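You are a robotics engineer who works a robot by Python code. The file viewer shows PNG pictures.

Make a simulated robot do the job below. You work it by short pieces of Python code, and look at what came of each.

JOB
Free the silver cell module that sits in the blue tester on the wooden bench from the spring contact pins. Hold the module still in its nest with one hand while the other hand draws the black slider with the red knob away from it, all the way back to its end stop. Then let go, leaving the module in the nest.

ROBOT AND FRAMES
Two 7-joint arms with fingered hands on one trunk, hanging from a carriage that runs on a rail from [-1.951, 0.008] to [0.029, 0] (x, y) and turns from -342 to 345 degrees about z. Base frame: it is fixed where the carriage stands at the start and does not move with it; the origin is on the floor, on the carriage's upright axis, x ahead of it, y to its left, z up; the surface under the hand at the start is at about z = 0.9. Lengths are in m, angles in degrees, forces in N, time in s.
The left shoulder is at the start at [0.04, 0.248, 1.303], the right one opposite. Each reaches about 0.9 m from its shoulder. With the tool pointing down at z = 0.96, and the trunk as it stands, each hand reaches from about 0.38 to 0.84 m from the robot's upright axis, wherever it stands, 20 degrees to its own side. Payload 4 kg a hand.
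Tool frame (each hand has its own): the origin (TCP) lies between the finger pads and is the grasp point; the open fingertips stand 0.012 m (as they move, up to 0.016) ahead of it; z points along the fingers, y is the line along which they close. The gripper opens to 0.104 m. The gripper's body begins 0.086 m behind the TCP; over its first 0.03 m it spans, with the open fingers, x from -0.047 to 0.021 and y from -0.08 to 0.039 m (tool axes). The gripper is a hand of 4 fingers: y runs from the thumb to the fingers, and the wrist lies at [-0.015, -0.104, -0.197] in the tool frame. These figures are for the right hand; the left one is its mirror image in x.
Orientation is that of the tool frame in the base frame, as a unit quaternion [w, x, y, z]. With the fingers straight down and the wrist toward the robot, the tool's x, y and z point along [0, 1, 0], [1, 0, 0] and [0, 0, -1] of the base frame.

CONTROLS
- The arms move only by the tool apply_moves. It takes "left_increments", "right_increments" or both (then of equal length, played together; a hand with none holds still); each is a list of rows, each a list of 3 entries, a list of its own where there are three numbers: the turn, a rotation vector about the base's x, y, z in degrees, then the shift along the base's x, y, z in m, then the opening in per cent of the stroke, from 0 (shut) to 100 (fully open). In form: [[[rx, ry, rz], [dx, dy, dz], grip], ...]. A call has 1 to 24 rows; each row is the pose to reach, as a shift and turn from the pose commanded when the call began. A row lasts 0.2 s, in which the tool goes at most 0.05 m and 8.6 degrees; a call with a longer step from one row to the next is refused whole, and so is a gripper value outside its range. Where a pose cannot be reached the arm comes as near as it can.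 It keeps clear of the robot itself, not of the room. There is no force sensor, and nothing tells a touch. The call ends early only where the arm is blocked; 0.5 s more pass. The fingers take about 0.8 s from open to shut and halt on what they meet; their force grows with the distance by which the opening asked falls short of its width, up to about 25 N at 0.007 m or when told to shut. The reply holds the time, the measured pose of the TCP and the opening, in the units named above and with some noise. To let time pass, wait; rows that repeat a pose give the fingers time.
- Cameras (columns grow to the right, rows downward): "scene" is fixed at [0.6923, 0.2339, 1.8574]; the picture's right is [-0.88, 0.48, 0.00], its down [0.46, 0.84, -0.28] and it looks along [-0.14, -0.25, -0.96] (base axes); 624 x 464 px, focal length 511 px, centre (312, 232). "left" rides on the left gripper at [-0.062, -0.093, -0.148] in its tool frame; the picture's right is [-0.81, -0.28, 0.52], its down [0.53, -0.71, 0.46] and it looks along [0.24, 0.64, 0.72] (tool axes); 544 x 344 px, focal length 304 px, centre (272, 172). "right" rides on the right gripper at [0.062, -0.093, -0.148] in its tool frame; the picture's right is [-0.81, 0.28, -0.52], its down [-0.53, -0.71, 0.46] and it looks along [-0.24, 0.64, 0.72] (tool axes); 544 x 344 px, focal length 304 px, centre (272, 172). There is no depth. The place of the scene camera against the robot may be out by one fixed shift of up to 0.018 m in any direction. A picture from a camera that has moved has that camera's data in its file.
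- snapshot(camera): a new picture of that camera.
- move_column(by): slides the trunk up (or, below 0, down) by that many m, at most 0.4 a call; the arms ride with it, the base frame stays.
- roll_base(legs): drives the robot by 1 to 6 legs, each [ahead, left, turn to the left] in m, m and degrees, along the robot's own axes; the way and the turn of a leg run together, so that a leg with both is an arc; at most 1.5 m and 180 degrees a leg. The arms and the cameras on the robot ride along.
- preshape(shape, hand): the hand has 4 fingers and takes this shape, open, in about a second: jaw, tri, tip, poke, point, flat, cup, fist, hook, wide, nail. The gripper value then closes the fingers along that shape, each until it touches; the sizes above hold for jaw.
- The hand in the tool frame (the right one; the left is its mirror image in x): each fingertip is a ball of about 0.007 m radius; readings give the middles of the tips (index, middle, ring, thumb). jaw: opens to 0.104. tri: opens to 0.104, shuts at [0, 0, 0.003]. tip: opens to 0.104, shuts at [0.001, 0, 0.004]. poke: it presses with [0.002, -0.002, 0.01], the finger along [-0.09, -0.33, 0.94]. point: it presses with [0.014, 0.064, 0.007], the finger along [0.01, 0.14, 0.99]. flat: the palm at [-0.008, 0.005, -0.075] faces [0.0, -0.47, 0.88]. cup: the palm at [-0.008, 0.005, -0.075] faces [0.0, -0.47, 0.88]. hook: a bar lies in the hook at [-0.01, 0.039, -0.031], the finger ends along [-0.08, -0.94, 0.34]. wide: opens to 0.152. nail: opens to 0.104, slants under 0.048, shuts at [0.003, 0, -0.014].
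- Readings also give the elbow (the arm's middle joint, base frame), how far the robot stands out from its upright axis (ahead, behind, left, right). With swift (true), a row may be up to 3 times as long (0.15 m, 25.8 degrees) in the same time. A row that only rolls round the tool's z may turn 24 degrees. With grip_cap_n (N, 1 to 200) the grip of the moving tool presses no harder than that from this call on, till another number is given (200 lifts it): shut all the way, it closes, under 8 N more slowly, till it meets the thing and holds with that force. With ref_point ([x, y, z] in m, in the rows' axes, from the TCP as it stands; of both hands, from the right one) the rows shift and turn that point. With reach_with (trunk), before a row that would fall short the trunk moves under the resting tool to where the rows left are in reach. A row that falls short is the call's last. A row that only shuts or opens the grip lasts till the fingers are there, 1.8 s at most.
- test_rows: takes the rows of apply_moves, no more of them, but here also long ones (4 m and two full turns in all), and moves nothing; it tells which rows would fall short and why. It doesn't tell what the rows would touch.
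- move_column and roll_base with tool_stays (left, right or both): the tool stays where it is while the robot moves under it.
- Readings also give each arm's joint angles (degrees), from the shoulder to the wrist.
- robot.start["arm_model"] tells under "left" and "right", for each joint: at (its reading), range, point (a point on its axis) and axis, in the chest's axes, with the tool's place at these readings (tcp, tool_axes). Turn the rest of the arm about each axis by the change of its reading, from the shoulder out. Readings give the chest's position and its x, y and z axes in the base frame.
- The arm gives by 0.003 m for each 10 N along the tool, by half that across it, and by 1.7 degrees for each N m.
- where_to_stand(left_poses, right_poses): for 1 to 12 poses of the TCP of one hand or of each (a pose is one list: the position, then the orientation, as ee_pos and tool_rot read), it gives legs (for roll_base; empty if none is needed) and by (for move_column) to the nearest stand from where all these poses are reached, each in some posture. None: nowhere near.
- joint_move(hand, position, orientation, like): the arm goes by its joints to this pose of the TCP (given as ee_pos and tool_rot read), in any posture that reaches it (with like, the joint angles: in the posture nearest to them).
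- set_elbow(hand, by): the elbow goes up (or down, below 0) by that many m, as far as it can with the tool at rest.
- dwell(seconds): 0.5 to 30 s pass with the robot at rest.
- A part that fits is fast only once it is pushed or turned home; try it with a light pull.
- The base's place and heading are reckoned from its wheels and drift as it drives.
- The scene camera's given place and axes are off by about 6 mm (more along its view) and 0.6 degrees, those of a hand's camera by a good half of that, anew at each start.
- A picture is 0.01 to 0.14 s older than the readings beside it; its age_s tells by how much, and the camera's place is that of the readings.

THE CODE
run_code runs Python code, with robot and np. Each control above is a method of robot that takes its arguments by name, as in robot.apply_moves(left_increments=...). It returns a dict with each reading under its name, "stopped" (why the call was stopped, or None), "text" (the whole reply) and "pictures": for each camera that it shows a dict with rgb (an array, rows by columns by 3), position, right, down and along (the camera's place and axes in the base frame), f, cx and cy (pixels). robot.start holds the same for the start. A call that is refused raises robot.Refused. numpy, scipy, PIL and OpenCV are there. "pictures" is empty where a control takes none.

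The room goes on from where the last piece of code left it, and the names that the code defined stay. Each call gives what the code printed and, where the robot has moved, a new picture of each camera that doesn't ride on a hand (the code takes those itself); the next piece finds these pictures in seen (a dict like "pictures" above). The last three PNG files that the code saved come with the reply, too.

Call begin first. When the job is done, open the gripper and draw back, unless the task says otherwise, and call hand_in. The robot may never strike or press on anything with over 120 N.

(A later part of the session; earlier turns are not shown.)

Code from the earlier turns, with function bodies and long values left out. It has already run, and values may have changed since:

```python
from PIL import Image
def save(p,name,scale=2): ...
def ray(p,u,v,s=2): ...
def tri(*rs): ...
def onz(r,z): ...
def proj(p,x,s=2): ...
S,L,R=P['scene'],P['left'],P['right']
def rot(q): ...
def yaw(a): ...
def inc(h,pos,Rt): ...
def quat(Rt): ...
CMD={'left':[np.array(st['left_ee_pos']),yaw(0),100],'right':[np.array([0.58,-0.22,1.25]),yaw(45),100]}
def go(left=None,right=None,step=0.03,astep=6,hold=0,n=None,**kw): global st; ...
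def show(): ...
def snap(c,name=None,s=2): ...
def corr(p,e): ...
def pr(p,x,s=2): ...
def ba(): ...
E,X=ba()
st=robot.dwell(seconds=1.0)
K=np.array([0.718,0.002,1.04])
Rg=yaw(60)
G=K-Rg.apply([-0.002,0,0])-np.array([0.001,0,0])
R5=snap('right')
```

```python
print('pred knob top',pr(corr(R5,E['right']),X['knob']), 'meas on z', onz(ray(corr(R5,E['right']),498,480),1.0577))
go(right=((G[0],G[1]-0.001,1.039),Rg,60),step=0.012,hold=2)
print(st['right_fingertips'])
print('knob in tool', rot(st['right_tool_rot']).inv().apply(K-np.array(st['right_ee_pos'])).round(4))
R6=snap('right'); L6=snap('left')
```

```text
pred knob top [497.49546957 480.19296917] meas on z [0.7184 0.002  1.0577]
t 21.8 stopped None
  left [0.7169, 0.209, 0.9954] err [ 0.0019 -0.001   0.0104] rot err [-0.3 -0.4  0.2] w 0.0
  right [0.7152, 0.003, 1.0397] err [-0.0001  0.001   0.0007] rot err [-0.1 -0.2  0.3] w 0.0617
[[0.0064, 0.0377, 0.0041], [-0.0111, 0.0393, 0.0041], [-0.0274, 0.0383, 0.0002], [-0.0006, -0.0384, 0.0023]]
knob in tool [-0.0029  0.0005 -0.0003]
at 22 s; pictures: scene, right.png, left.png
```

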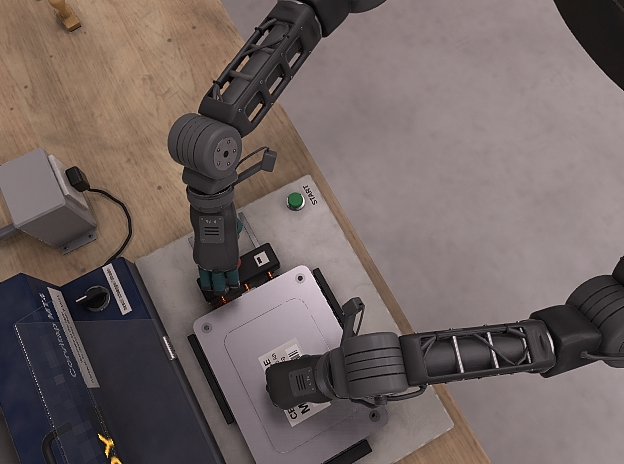

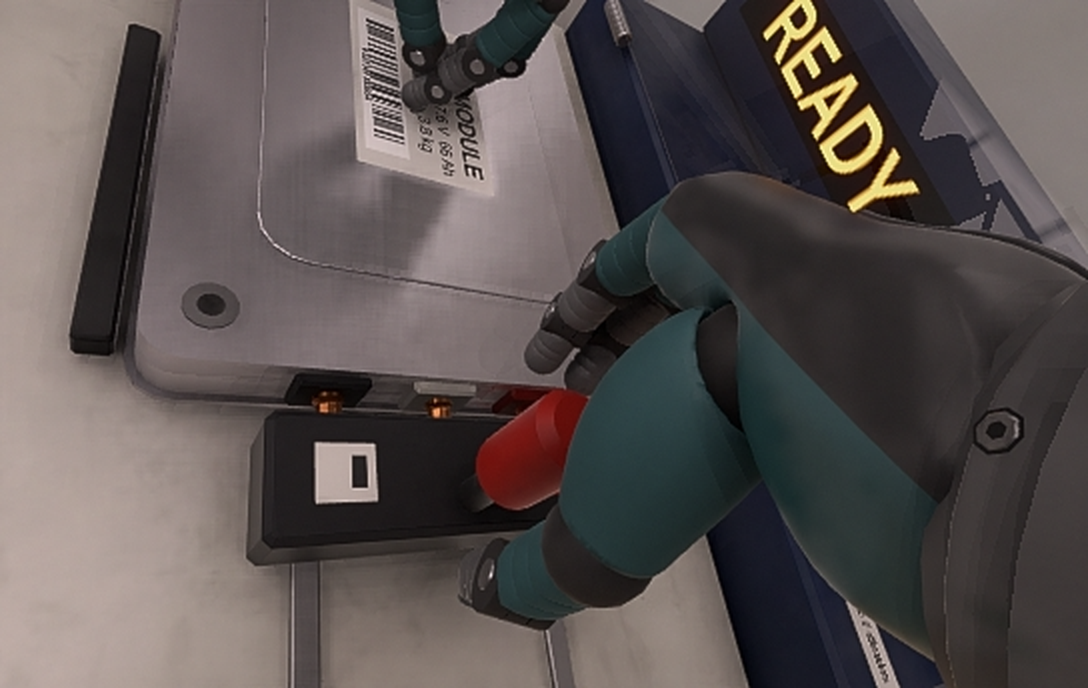

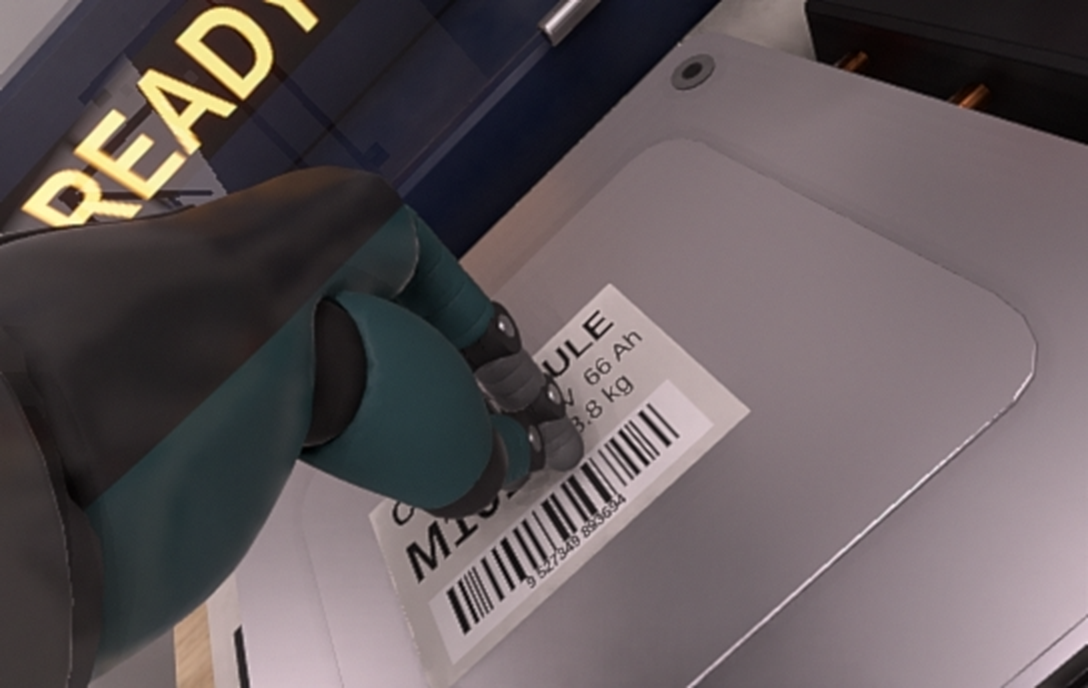

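```python
go(right=(None,None,35),n=1,hold=1)
go(right=(None,None,0),n=1,hold=4)
st=robot.dwell(seconds=0.6); show()
print(st['right_fingertips'])
R7=snap('right'); S7=snap('scene')
```

```text
t 22.9 stopped None
  left [0.7169, 0.209, 0.9954] err [ 0.0019 -0.001   0.0104] rot err [-0.3 -0.4  0.2] w 0.0
  right [0.7153, 0.0029, 1.0398] err [0.     0.0009 0.0008] rot err [ 0.1 -0.3  0.2] w 0.0375
t 24.9 stopped None
  left [0.7169, 0.209, 0.9955] err [ 0.0019 -0.001   0.0105] rot err [-0.3 -0.4  0.1] w 0.0
  right [0.7149, 0.003, 1.0392] err [-0.0004  0.001   0.0002] rot err [-0.  -0.1  0.1] w 0.0198
t 25.5 stopped None
  left [0.7169, 0.209, 0.9955] err [ 0.0019 -0.001   0.0105] rot err [-0.3 -0.4  0.1] w 0.0
  right [0.7149, 0.003, 1.0392] err [-0.0004  0.001   0.0002] rot err [-0.  -0.1  0.1] w 0.0198
[[0.0058, 0.0168, 0.0031], [-0.0122, 0.0178, 0.0047], [-0.0276, 0.0132, 0.0], [-0.0003, -0.0154, 0.002]]
at 26 s; pictures: scene, right.png, scene.png
```

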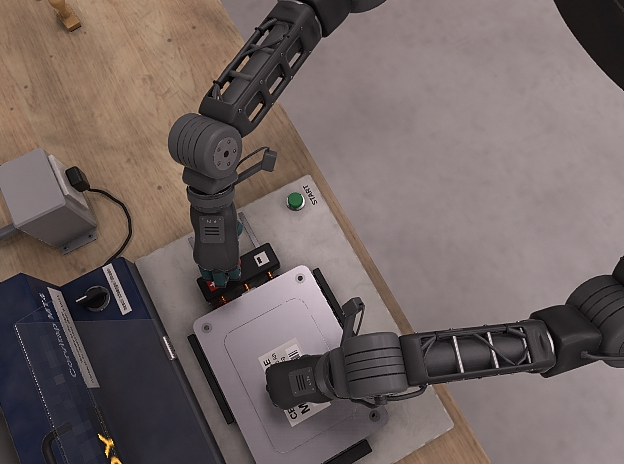

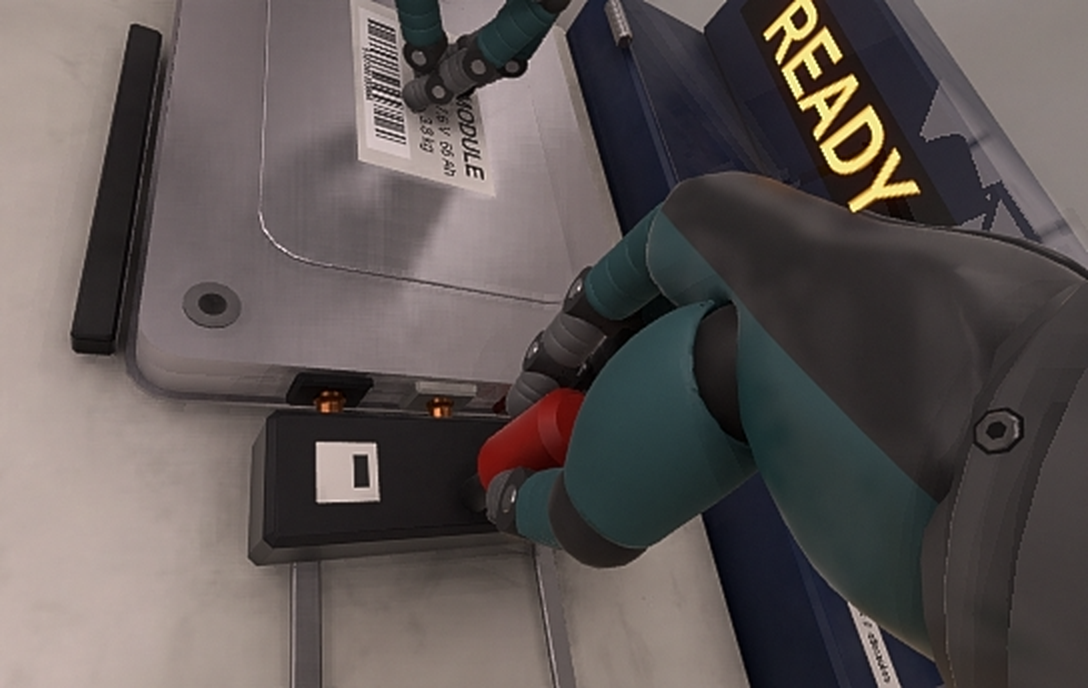

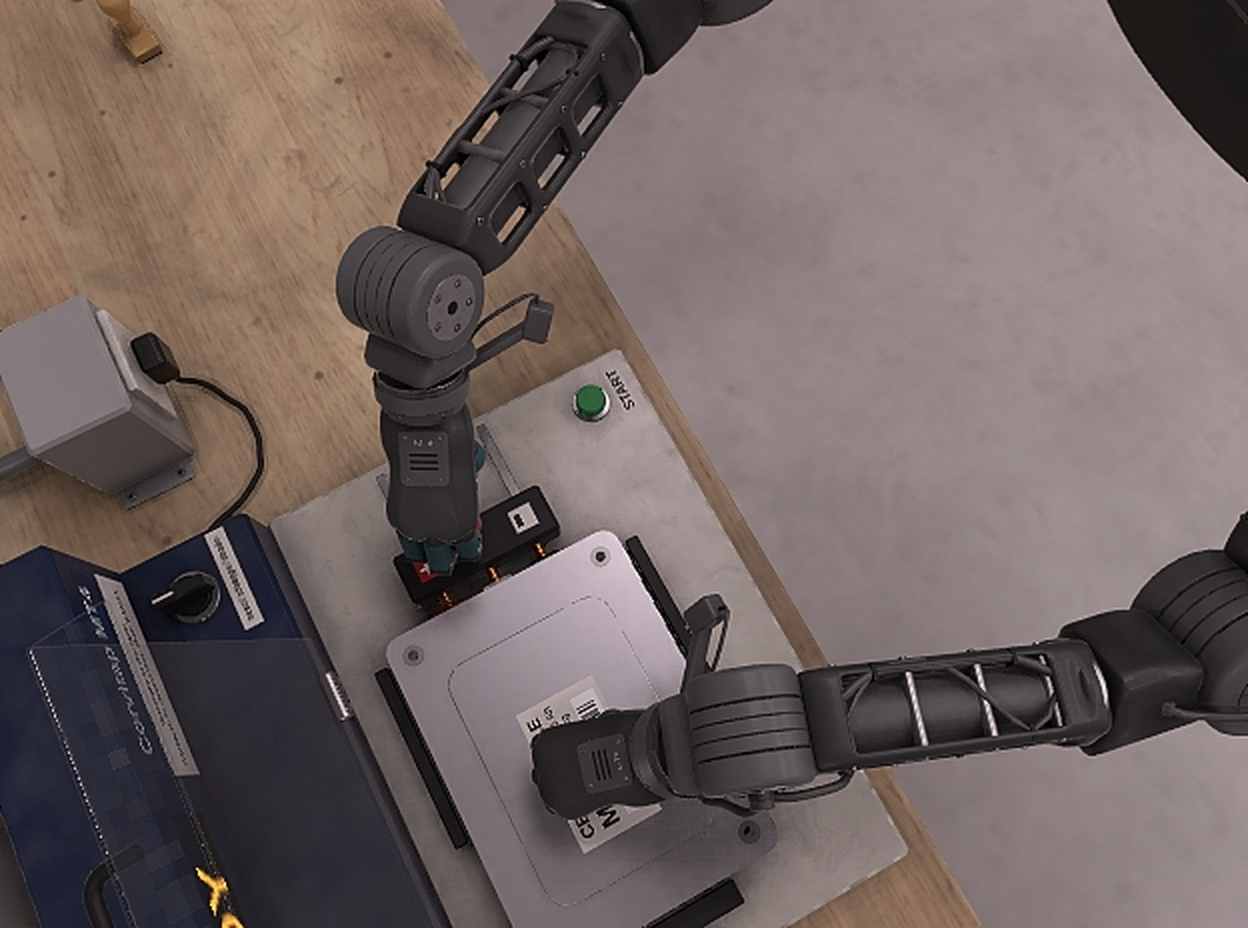

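```python
import cv2
def track(p,uv,half=7,win=50,ref=S):
    up=4
    a=cv2.resize(cv2.cvtColor(ref['rgb'],cv2.COLOR_RGB2GRAY),None,fx=up,fy=up,interpolation=cv2.INTER_CUBIC)
    b=cv2.resize(cv2.cvtColor(p['rgb'],cv2.COLOR_RGB2GRAY),None,fx=up,fy=up,interpolation=cv2.INTER_CUBIC)
    u,v=int(uv[0]*2),int(uv[1]*2); h=half*up; w=win*up
    t=a[v-h:v+h,u-h:u+h]; s=b[v-w:v+w,u-w:u+w]
    m=cv2.matchTemplate(s,t,cv2.TM_CCOEFF_NORMED); _,mx,_,loc=cv2.minMaxLoc(m)
    return np.array(uv)+(np.array(loc)-(w-h))/2, round(mx,2)
def measure():
    p=robot.snapshot(camera='scene')['pictures']['scene']; pc=corr(p,E['scene']); out=[]
    for n,uv,z,half,win in [('slider',(523,518),0.9887,10,60),('nr',(600,556),0.9857,7,25),('fr',(413,655),0.9857,7,25)]:
        q,mx=track(p,uv,half,win)
        out.append(f"{n} {((onz(ray(pc,*q),z)-onz(ray(pc,*uv),z))[:2]*1000).round(1)} ({mx})")
    print('   moved mm:',*out); return p
measure()
y0=CMD['right'][0][1]; x0=CMD['right'][0][0]
for d in [0.004,0.008,0.012,0.016]:
    go(right=((x0,y0-d,1.039),),step=0.002,hold=1)
    print('   d',d,st['right_fingertips']); p=measure()
    if st['stopped'] or abs(st['right_ee_pos'][1]-(y0-d))>0.008: break
R8=snap('right'); save(p,'scene.png')
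```

```text
moved mm: slider [0. 0.] (1.0) nr [0. 0.] (1.0) fr [0. 0.] (0.99)
t 26.4 stopped None
  left [0.7168, 0.209, 0.9955] err [ 0.0018 -0.001   0.0105] rot err [-0.3 -0.4 -0.1] w 0.0
  right [0.7148, 0.0004, 1.0387] err [-0.0005  0.0024 -0.0003] rot err [ 0.2 -0.3  0.3] w 0.0184
   d 0.004 [[0.0073, 0.0169, 0.0031], [-0.0112, 0.0175, 0.0038], [-0.0276, 0.0132, 0.0], [0.0007, -0.0144, 0.0018]]
   moved mm: slider [ 0.2 -0.6] (0.98) nr [0. 0.] (1.0) fr [0. 0.] (1.0)
t 27.4 stopped None
  left [0.7169, 0.209, 0.9955] err [ 0.0019 -0.001   0.0105] rot err [-0.3 -0.4 -0.1] w 0.0
  right [0.7154, -0.0032, 1.0385] err [ 0.0001  0.0028 -0.0005] rot err [ 0.3 -0.3  0.3] w 0.0178
   d 0.008 [[0.0073, 0.0169, 0.0031], [-0.0112, 0.0175, 0.0038], [-0.0276, 0.0132, 0.0], [0.0007, -0.0144, 0.0018]]
   moved mm: slider [-0.3 -4.3] (0.98) nr [0. 0.] (1.0) fr [0. 0.] (1.0)
t 28.4 stopped None
  left [0.7168, 0.209, 0.9955] err [ 0.0018 -0.001   0.0105] rot err [-0.3 -0.4 -0.1] w 0.0
  right [0.7153, -0.0078, 1.0383] err [ 0.      0.0022 -0.0007] rot err [ 0.2 -0.3  0.3] w 0.0177
   d 0.012 [[0.0073, 0.0169, 0.0031], [-0.0112, 0.0175, 0.0038], [-0.0276, 0.0132, 0.0], [0.0007, -0.0144, 0.0018]]
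   moved mm: slider [-0.2 -8.9] (0.98) nr [0. 0.] (1.0) fr [0. 0.] (1.0)
t 29.1 stopped None
  left [0.7168, 0.209, 0.9955] err [ 0.0018 -0.001   0.0105] rot err [-0.3 -0.4  0. ] w 0.0
  right [0.7157, -0.0128, 1.0377] err [ 0.0004  0.0012 -0.0013] rot err [ 0.1 -0.3  0.2] w 0.0178
   d 0.016 [[0.0063, 0.0174, 0.0038], [-0.0112, 0.0175, 0.0038], [-0.0276, 0.0132, 0.0], [-0.0004, -0.0144, 0.0022]]
   moved mm: slider [  0.1 -15.2] (0.98) nr [0. 0.] (1.0) fr [0. 0.] (1.0)
at 29 s; pictures: scene, right.png, scene.png
```

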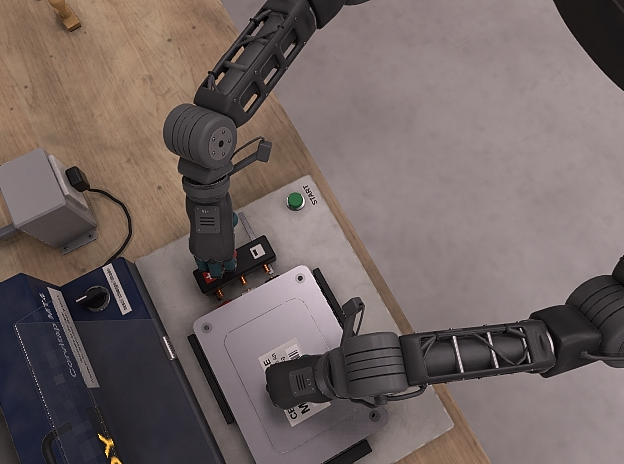

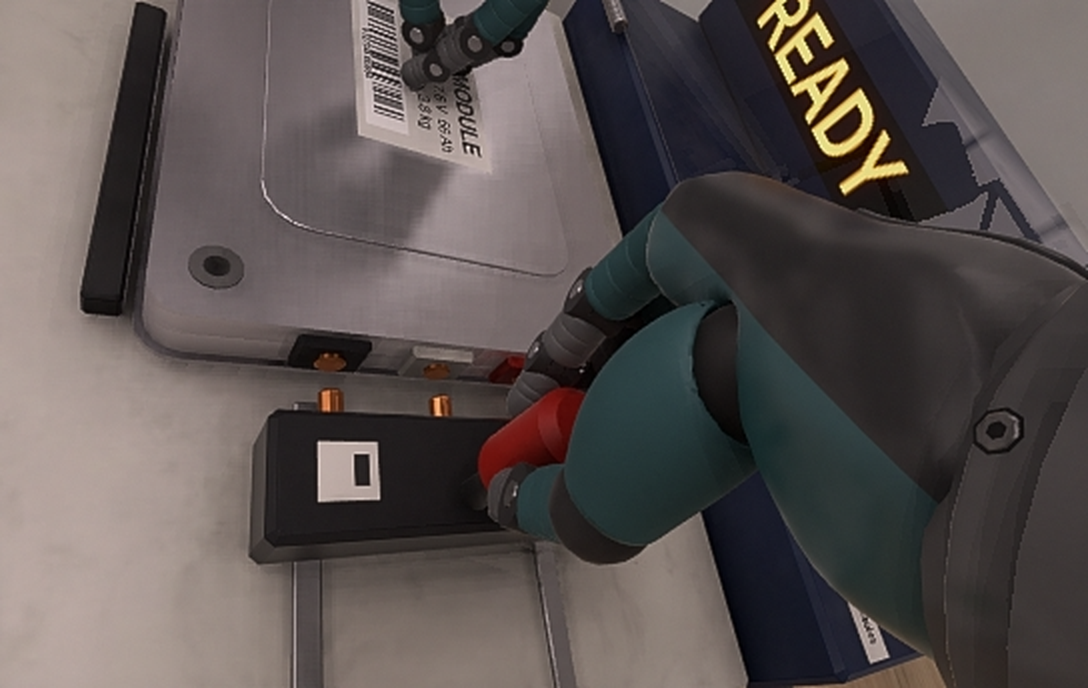

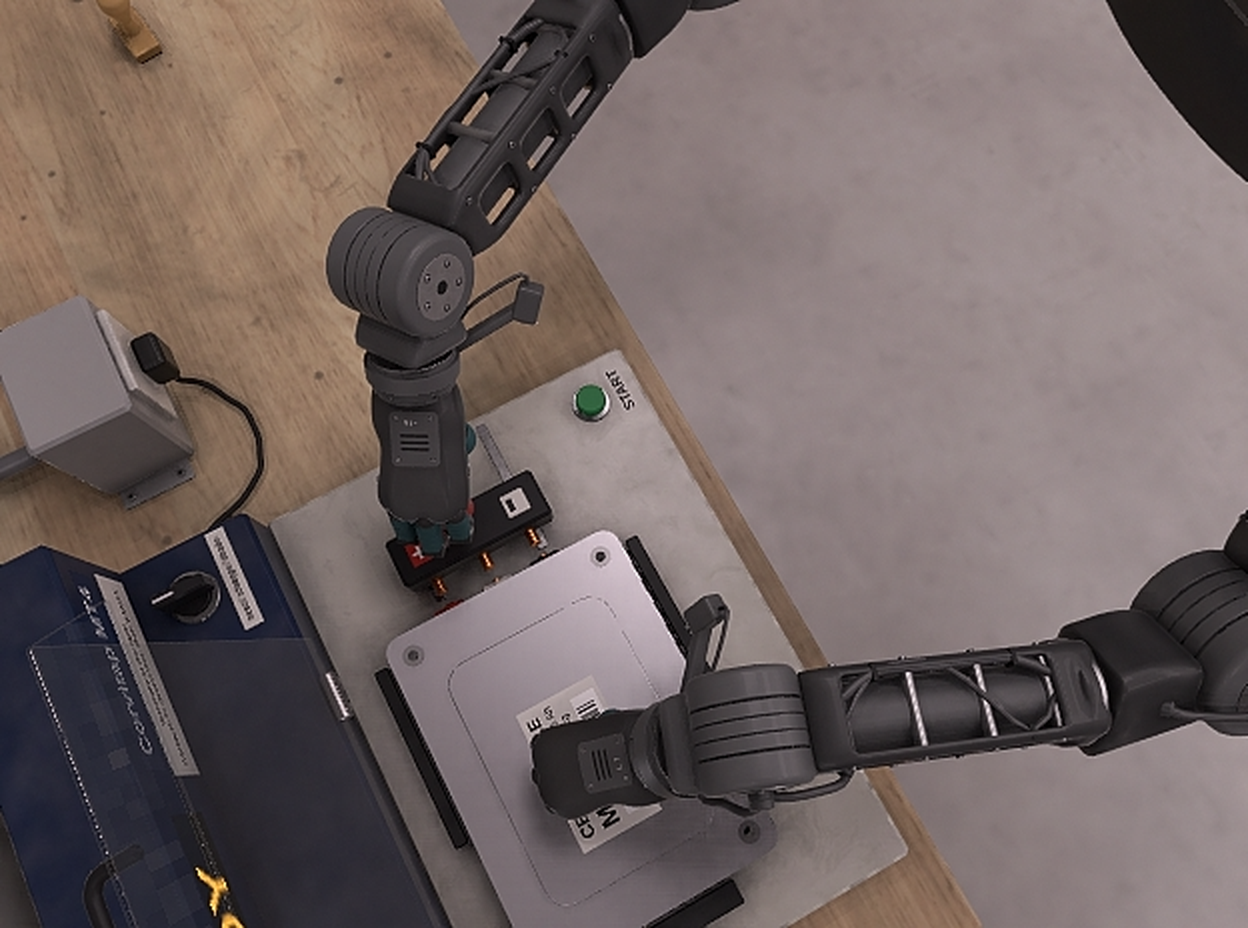

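```python
for d in np.arange(0.021,0.092,0.005):
    go(right=((x0,y0-d,1.039),),step=0.0025,hold=1)
    print('   d',round(d,3),st['right_fingertips']); p=measure()
    if st['stopped'] or abs(st['right_ee_pos'][1]-(y0-d))>0.0035: break
R9=snap('right'); save(p,'scene.png')
```

```text
t 29.9 stopped None
  left [0.7169, 0.209, 0.9955] err [ 0.0019 -0.001   0.0105] rot err [-0.3 -0.4  0. ] w 0.0
  right [0.715, -0.0169, 1.0388] err [-0.0003  0.0021 -0.0002] rot err [-0.2 -0.2  0.2] w 0.0178
   d 0.021 [[0.0063, 0.0174, 0.0038], [-0.0112, 0.0175, 0.0038], [-0.0276, 0.0132, 0.0], [-0.0004, -0.0144, 0.0022]]
   moved mm: slider [ -0.1 -20.2] (0.98) nr [0. 0.] (1.0) fr [0. 0.] (1.0)
t 30.9 stopped None
  left [0.7169, 0.209, 0.9955] err [ 0.0019 -0.001   0.0105] rot err [-0.3 -0.4  0. ] w 0.0
  right [0.7148, -0.0245, 1.038] err [-0.0005 -0.0005 -0.001 ] rot err [-0.2 -0.2  0.2] w 0.0178
   d 0.026 [[0.0063, 0.0174, 0.0038], [-0.0112, 0.0175, 0.0038], [-0.0276, 0.0132, 0.0], [-0.0004, -0.0144, 0.0022]]
   moved mm: slider [  0.  -25.8] (0.98) nr [0. 0.] (1.0) fr [0. 0.] (1.0)
t 31.8 stopped None
  left [0.7168, 0.209, 0.9955] err [ 0.0018 -0.001   0.0105] rot err [-0.3 -0.4  0. ] w 0.0
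  right [0.7152, -0.0284, 1.0383] err [-0.0001  0.0006 -0.0007] rot err [-0.1 -0.2  0.2] w 0.0178
   d 0.031 [[0.0063, 0.0174, 0.0038], [-0.0112, 0.0175, 0.0038], [-0.0276, 0.0132, 0.0], [-0.0004, -0.0144, 0.0022]]
   moved mm: slider [ -0.1 -30.9] (0.98) nr [0. 0.] (1.0) fr [0. 0.] (1.0)
t 32.8 stopped None
  left [0.7169, 0.209, 0.9955] err [ 0.0019 -0.001   0.0105] rot err [-0.3 -0.4  0. ] w 0.0
  right [0.7142, -0.0339, 1.0381] err [-0.0011  0.0001 -0.0009] rot err [-0.1 -0.2  0.2] w 0.0186
   d 0.036 [[0.0068, 0.0173, 0.0035], [-0.0118, 0.0185, 0.0041], [-0.0276, 0.0132, 0.0], [-0.0004, -0.0144, 0.0022]]
   moved mm: slider [  0.  -36.6] (0.98) nr [0. 0.] (1.0) fr [0. 0.] (1.0)
t 33.7 stopped None
  left [0.7169, 0.209, 0.9955] err [ 0.0019 -0.001   0.0105] rot err [-0.3 -0.4  0. ] w 0.0
  right [0.715, -0.0384, 1.0382] err [-0.0003  0.0006 -0.0008] rot err [-0.  -0.1  0.2] w 0.0172
   d 0.041 [[0.0068, 0.016, 0.0032], [-0.0115, 0.0174, 0.0041], [-0.0276, 0.0132, 0.0], [-0.0003, -0.0144, 0.0031]]
   moved mm: slider [ -0.2 -41.7] (0.97) nr [0. 0.] (1.0) fr [0. 0.] (1.0)
t 34.5 stopped None
  left [0.7168, 0.209, 0.9955] err [ 0.0018 -0.001   0.0105] rot err [-0.3 -0.4 -0.1] w 0.0
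  right [0.7135, -0.0406, 1.0392] err [-0.0018  0.0034  0.0002] rot err [ 0.2 -0.3  0.3] w 0.0168
   d 0.046 [[0.0073, 0.0166, 0.0046], [-0.0109, 0.0181, 0.0042], [-0.0276, 0.0132, 0.0], [-0.0002, -0.014, 0.0024]]
   moved mm: slider [  0.  -43.3] (0.97) nr [0. 0.] (1.0) fr [0. 0.] (1.0)
t 35.5 stopped None
  left [0.7168, 0.209, 0.9955] err [ 0.0018 -0.001   0.0105] rot err [-0.3 -0.4 -0.1] w 0.0
  right [0.7149, -0.0436, 1.0388] err [-0.0004  0.0054 -0.0002] rot err [0.4 0.  0.2] w 0.0181
   d 0.051 [[0.0056, 0.0186, 0.0037], [-0.0103, 0.0203, 0.0047], [-0.0276, 0.0132, 0.0], [0.0, -0.0128, 0.0019]]
   moved mm: slider [  0.  -43.3] (0.97) nr [0. 0.] (1.0) fr [0. 0.] (1.0)
at 35 s; pictures: scene, right.png, scene.png
```

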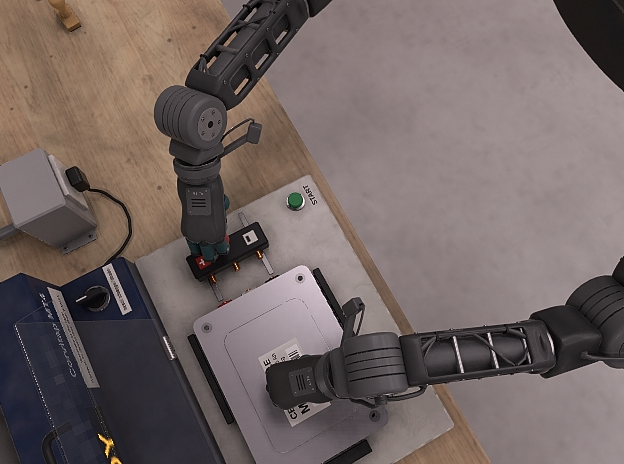

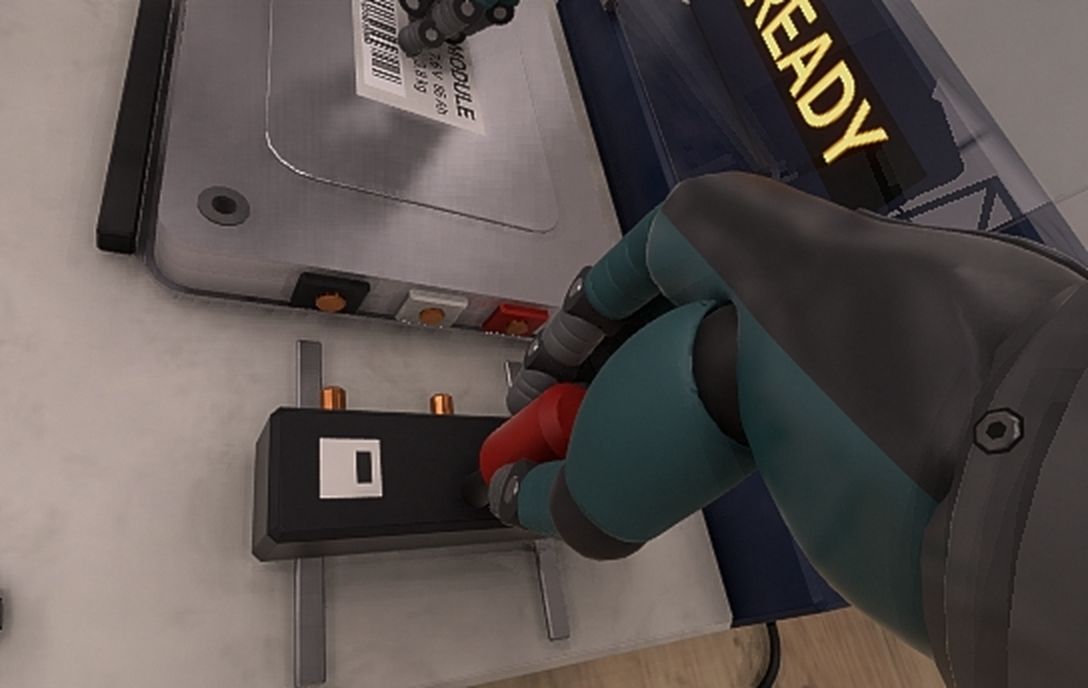

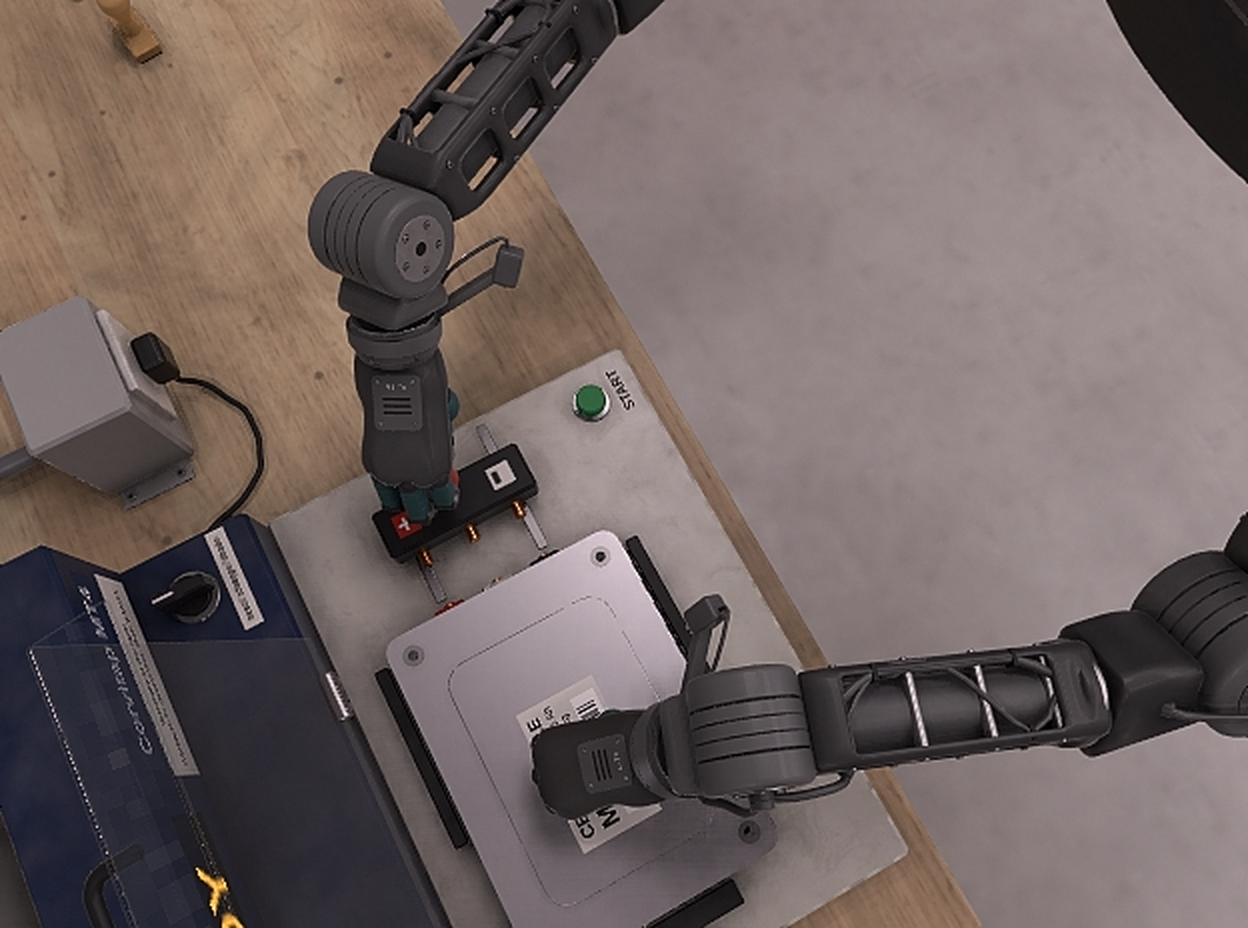

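```python
d=0.054
go(right=((x0,y0-d,1.039),),step=0.0015,hold=4)
print(st['right_fingertips']); p=measure()
st=robot.dwell(seconds=1.0); show(); print(st['right_fingertips']); p=measure()
R10=snap('right'); L10=snap('left')
Image.fromarray(p['rgb'][180:330,150:340]).resize((190*6,150*6),Image.LANCZOS).save('crop.png')
```

```text
t 36.7 stopped None
  left [0.7169, 0.2091, 0.9955] err [ 0.0019 -0.0009  0.0105] rot err [-0.3 -0.4 -0.1] w 0.0
  right [0.7155, -0.0435, 1.0381] err [ 0.0002  0.0085 -0.0009] rot err [ 0.6 -0.   0.1] w 0.0188
[[0.0074, 0.0173, 0.0037], [-0.0103, 0.0203, 0.0047], [-0.0276, 0.0132, 0.0], [0.0008, -0.0129, 0.0018]]
   moved mm: slider [  0.  -43.3] (0.98) nr [0. 0.] (1.0) fr [0. 0.] (1.0)
t 37.7 stopped None
  left [0.7169, 0.2091, 0.9955] err [ 0.0019 -0.0009  0.0105] rot err [-0.3 -0.4 -0.1] w 0.0
  right [0.7155, -0.0436, 1.0381] err [ 0.0002  0.0084 -0.0009] rot err [ 0.6 -0.   0.1] w 0.0188
[[0.0074, 0.0173, 0.0037], [-0.0103, 0.0203, 0.0047], [-0.0276, 0.0132, 0.0], [0.0008, -0.0129, 0.0018]]
   moved mm: slider [  0.  -43.3] (0.97) nr [0. 0.] (1.0) fr [0. 0.] (1.0)
at 38 s; pictures: scene, right.png, left.png, crop.png
```

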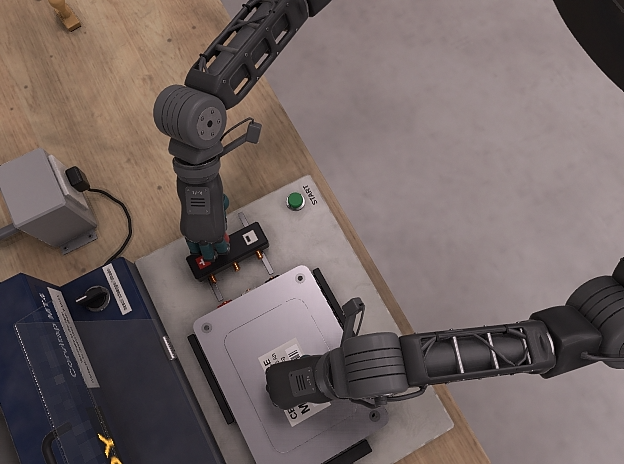

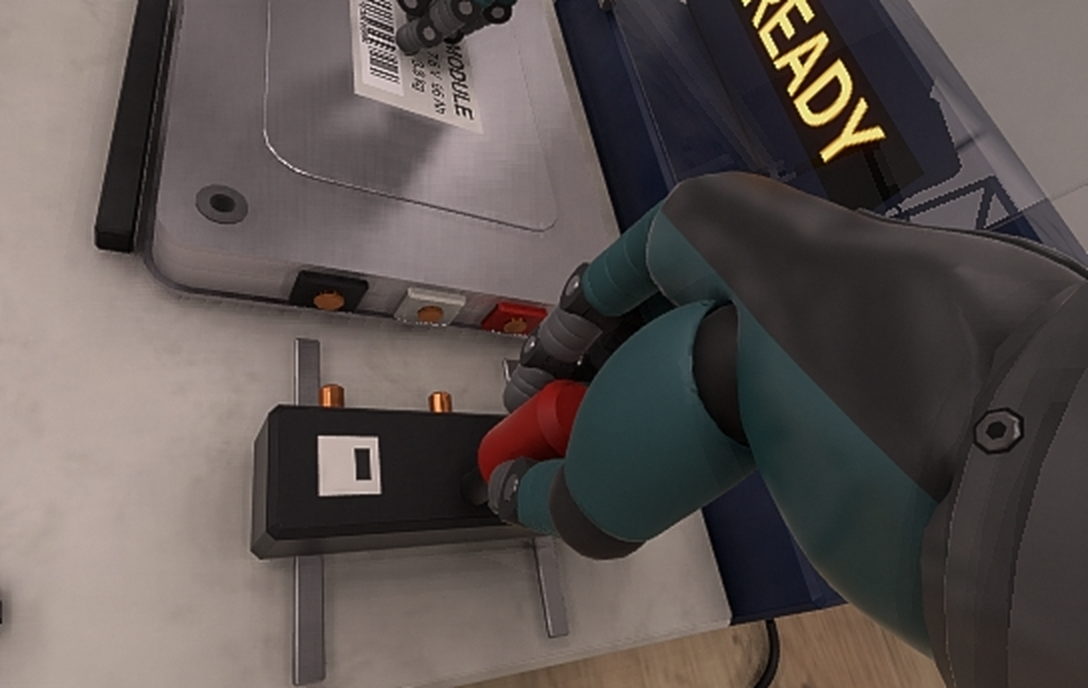

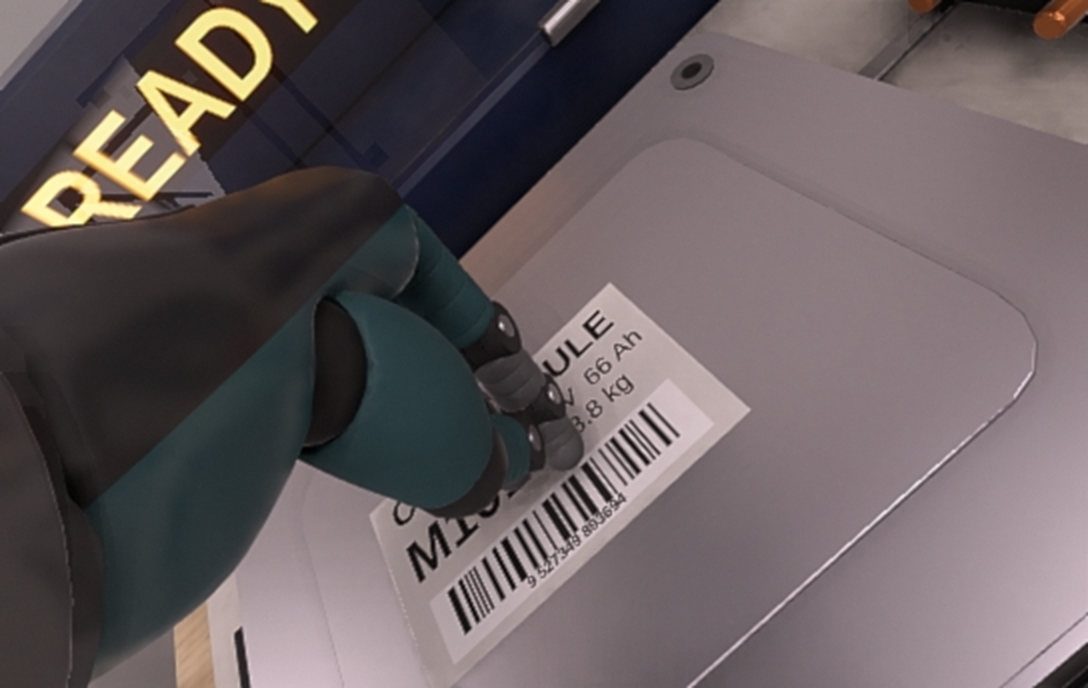

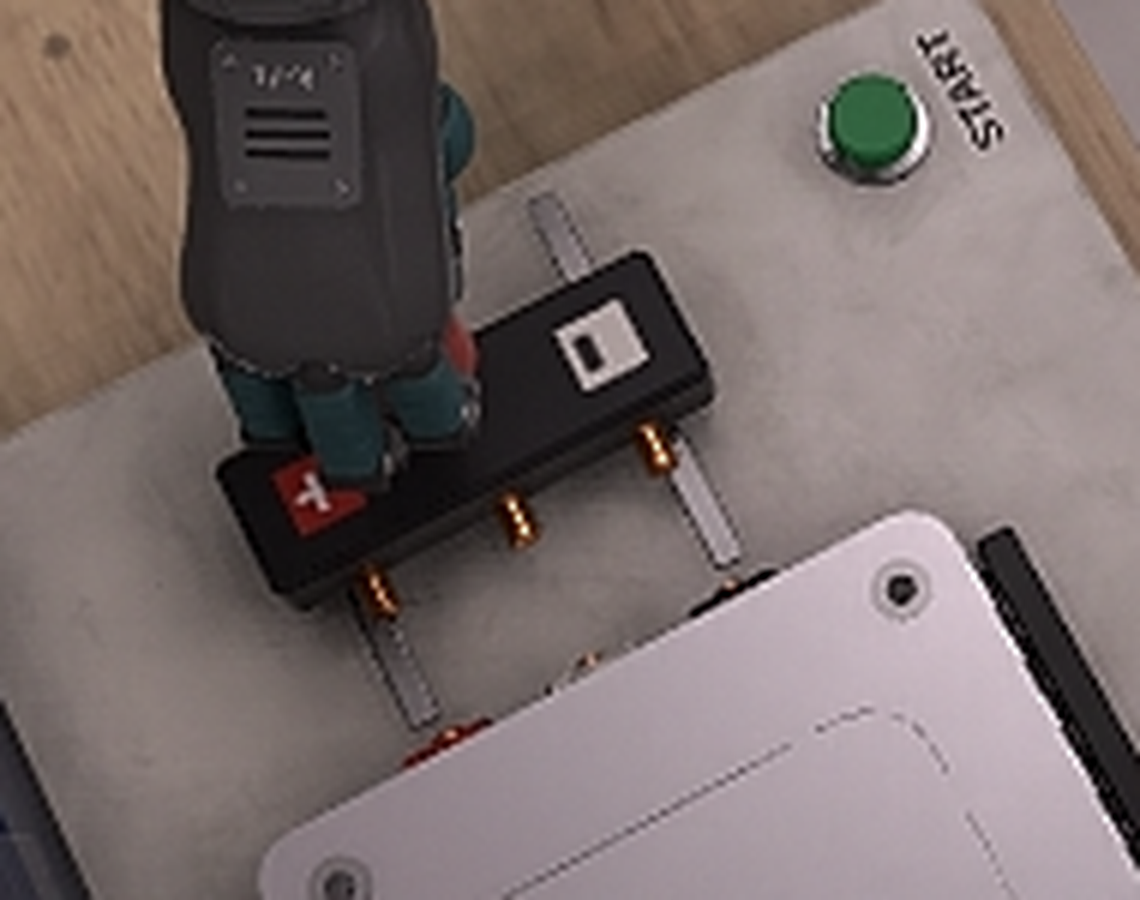

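```python
go(right=((x0,y0-0.0455,1.039),),step=0.003,hold=1); measure()
go(right=(None,None,30),n=1,hold=2); measure()
go(right=(None,None,70),n=1,hold=2); measure()
print(st['right_fingertips'])
go(right=((x0,y0-0.0455,1.12),None,70),step=0.015); p=measure()
R11=snap('right')
```

```text
t 38.6 stopped None
  left [0.717, 0.2091, 0.9955] err [ 0.002  -0.0009  0.0105] rot err [-0.3 -0.4 -0.1] w 0.0
  right [0.7142, -0.0407, 1.0382] err [-0.0011  0.0028 -0.0008] rot err [ 0.2 -0.1 -0.1] w 0.0193
   moved mm: slider [ -0.2 -43.7] (0.97) nr [0. 0.] (1.0) fr [0. 0.] (1.0)
t 40.3 stopped None
  left [0.717, 0.2091, 0.9954] err [ 0.002  -0.0009  0.0104] rot err [-0.3 -0.4  0. ] w 0.0
  right [0.7157, -0.0436, 1.0399] err [ 0.0004 -0.0001  0.0009] rot err [ 0.1 -0.  -0.1] w 0.0322
   moved mm: slider [  0.  -43.3] (0.98) nr [0. 0.] (1.0) fr [0. 0.] (1.0)
t 41.7 stopped None
  left [0.717, 0.2091, 0.9954] err [ 0.002  -0.0009  0.0104] rot err [-0.3 -0.4  0. ] w 0.0
  right [0.7157, -0.0436, 1.0399] err [ 0.0004 -0.0001  0.0009] rot err [ 0.1 -0.  -0.1] w 0.0733
   moved mm: slider [  0.  -43.3] (0.97) nr [0. 0.] (1.0) fr [0. 0.] (1.0)
[[0.0073, 0.0433, 0.0035], [-0.0107, 0.0426, 0.0041], [-0.0266, 0.0432, 0.0005], [0.0001, -0.0443, 0.0031]]
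t 43.3 stopped None
  left [0.7171, 0.209, 0.9954] err [ 0.0021 -0.001   0.0104] rot err [-0.3 -0.4  0. ] w 0.0
  right [0.7156, -0.0445, 1.1198] err [ 0.0003 -0.001  -0.0002] rot err [ 0.1 -0.  -0.1] w 0.0734
   moved mm: slider [  0.  -43.3] (0.98) nr [0. 0.] (1.0) fr [0. 0.] (1.0)
at 43 s; pictures: scene, right.png
```

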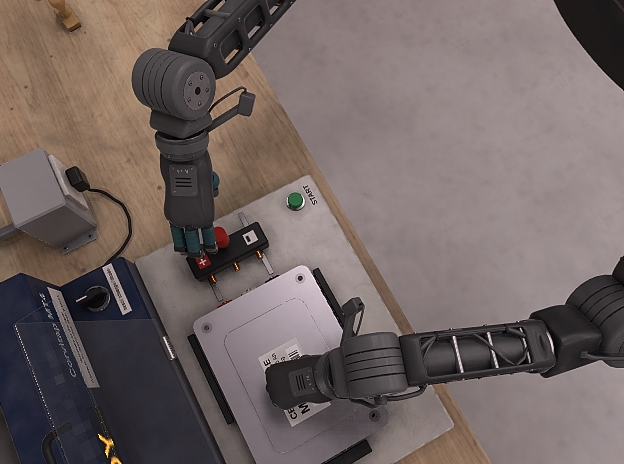

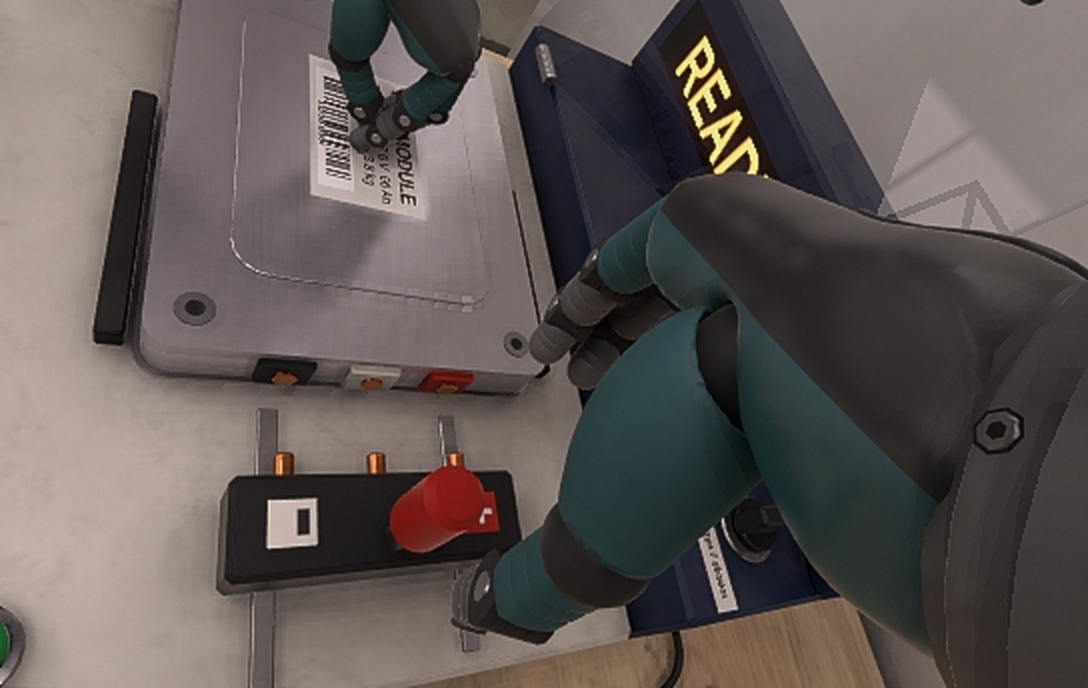

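```python
go(left=((0.715,0.21,1.005),),step=0.005)
go(left=((0.715,0.21,1.09),),step=0.02)
go(left=((0.56,0.29,1.20),yaw(0),100),right=((0.58,-0.20,1.22),yaw(45),100),step=0.025,hold=2)
st=robot.dwell(seconds=3.0); show()
p=measure(); save(p,'scene.png'); snap('left'); snap('right');
```

```text
t 44.6 stopped None
  left [0.7152, 0.2107, 1.0065] err [0.0002 0.0007 0.0015] rot err [-0.2  0.   0.2] w 0.0
  right [0.7157, -0.0427, 1.1204] err [0.0004 0.0008 0.0004] rot err [ 0.1 -0.  -0.1] w 0.0734
t 45.9 stopped None
  left [0.7138, 0.2097, 1.0911] err [-0.0012 -0.0003  0.0011] rot err [-0.2  0.   0.2] w 0.0
  right [0.7158, -0.0428, 1.1202] err [0.0005 0.0007 0.0002] rot err [ 0.1 -0.  -0.1] w 0.0734
t 49.3 stopped None
  left [0.56, 0.2885, 1.2009] err [ 0.     -0.0015  0.0009] rot err [0.3 0.  0. ] w 0.1016
  right [0.5809, -0.1994, 1.2209] err [0.0009 0.0006 0.0009] rot err [ 0.3  0.  -0. ] w 0.0978
t 52.3 stopped None
  left [0.56, 0.2885, 1.2009] err [ 0.     -0.0015  0.0009] rot err [0.3 0.  0. ] w 0.1016
  right [0.5809, -0.1996, 1.2209] err [0.0009 0.0004 0.0009] rot err [ 0.3  0.  -0. ] w 0.0978
   moved mm: slider [  0.  -43.3] (0.98) nr [0. 0.] (1.0) fr [0. 0.] (1.0)
at 53 s; pictures: scene, scene.png, left.png, right.png
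```

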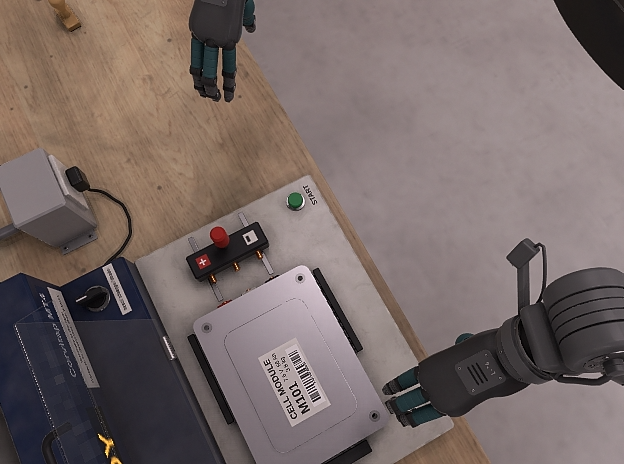

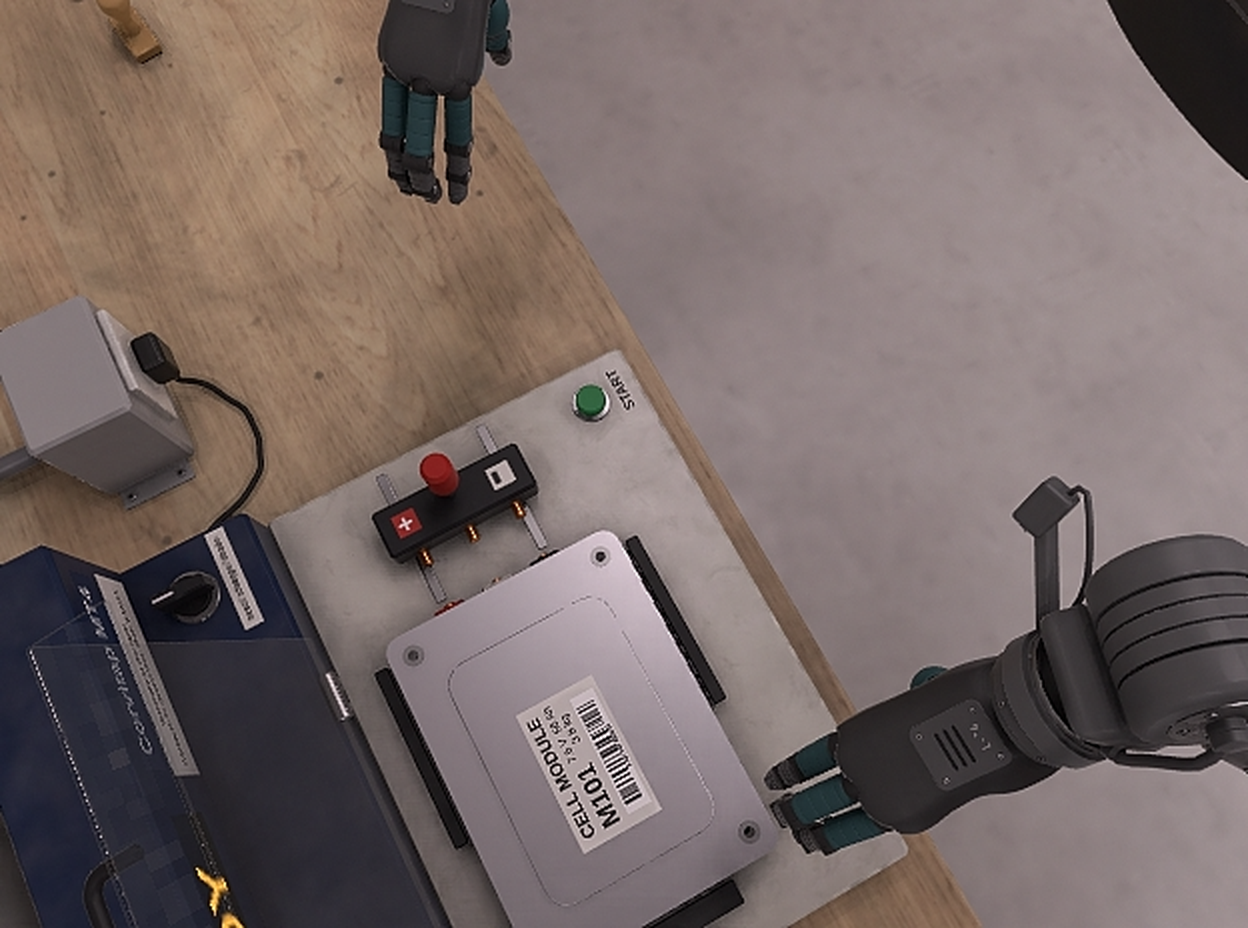

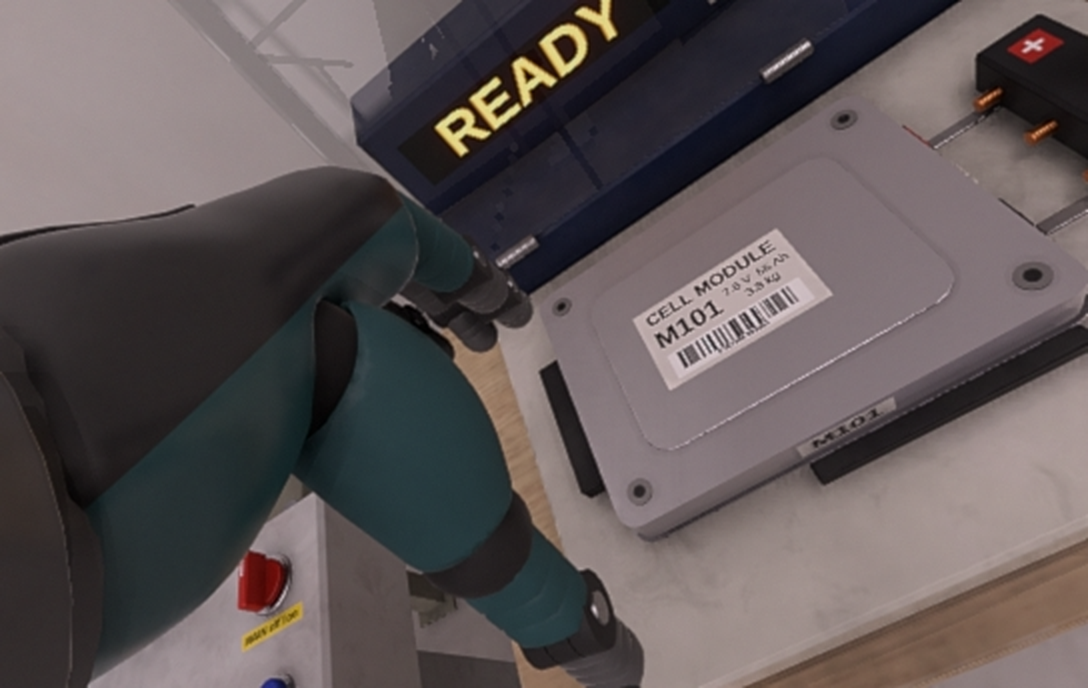

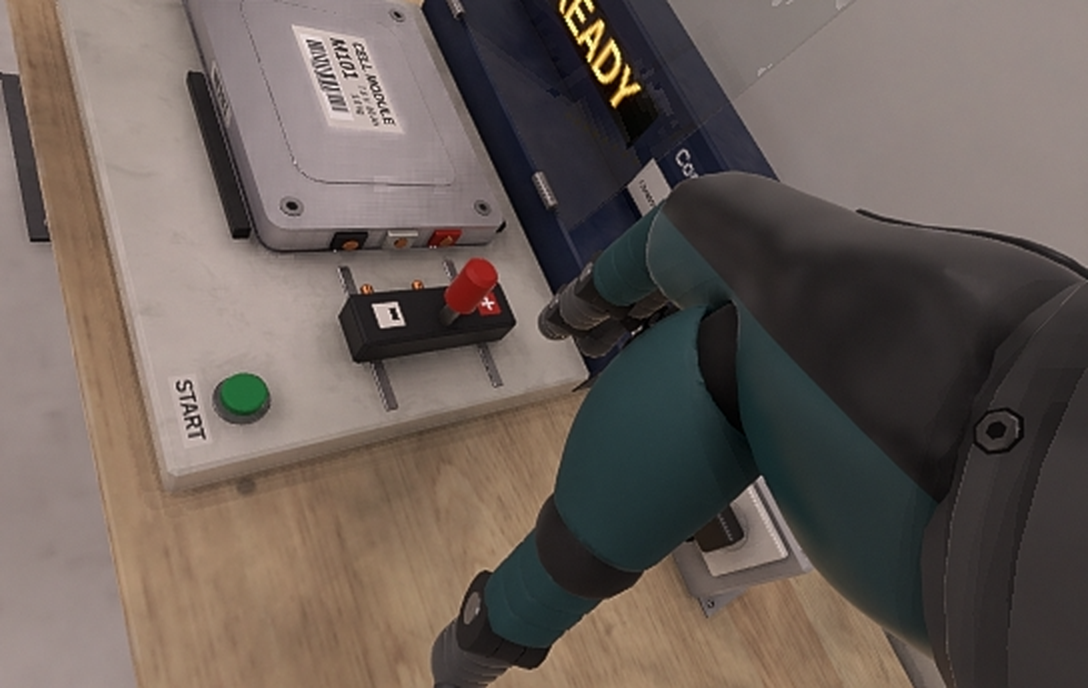

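Request:
hand_in()

```text
Handed in.
```

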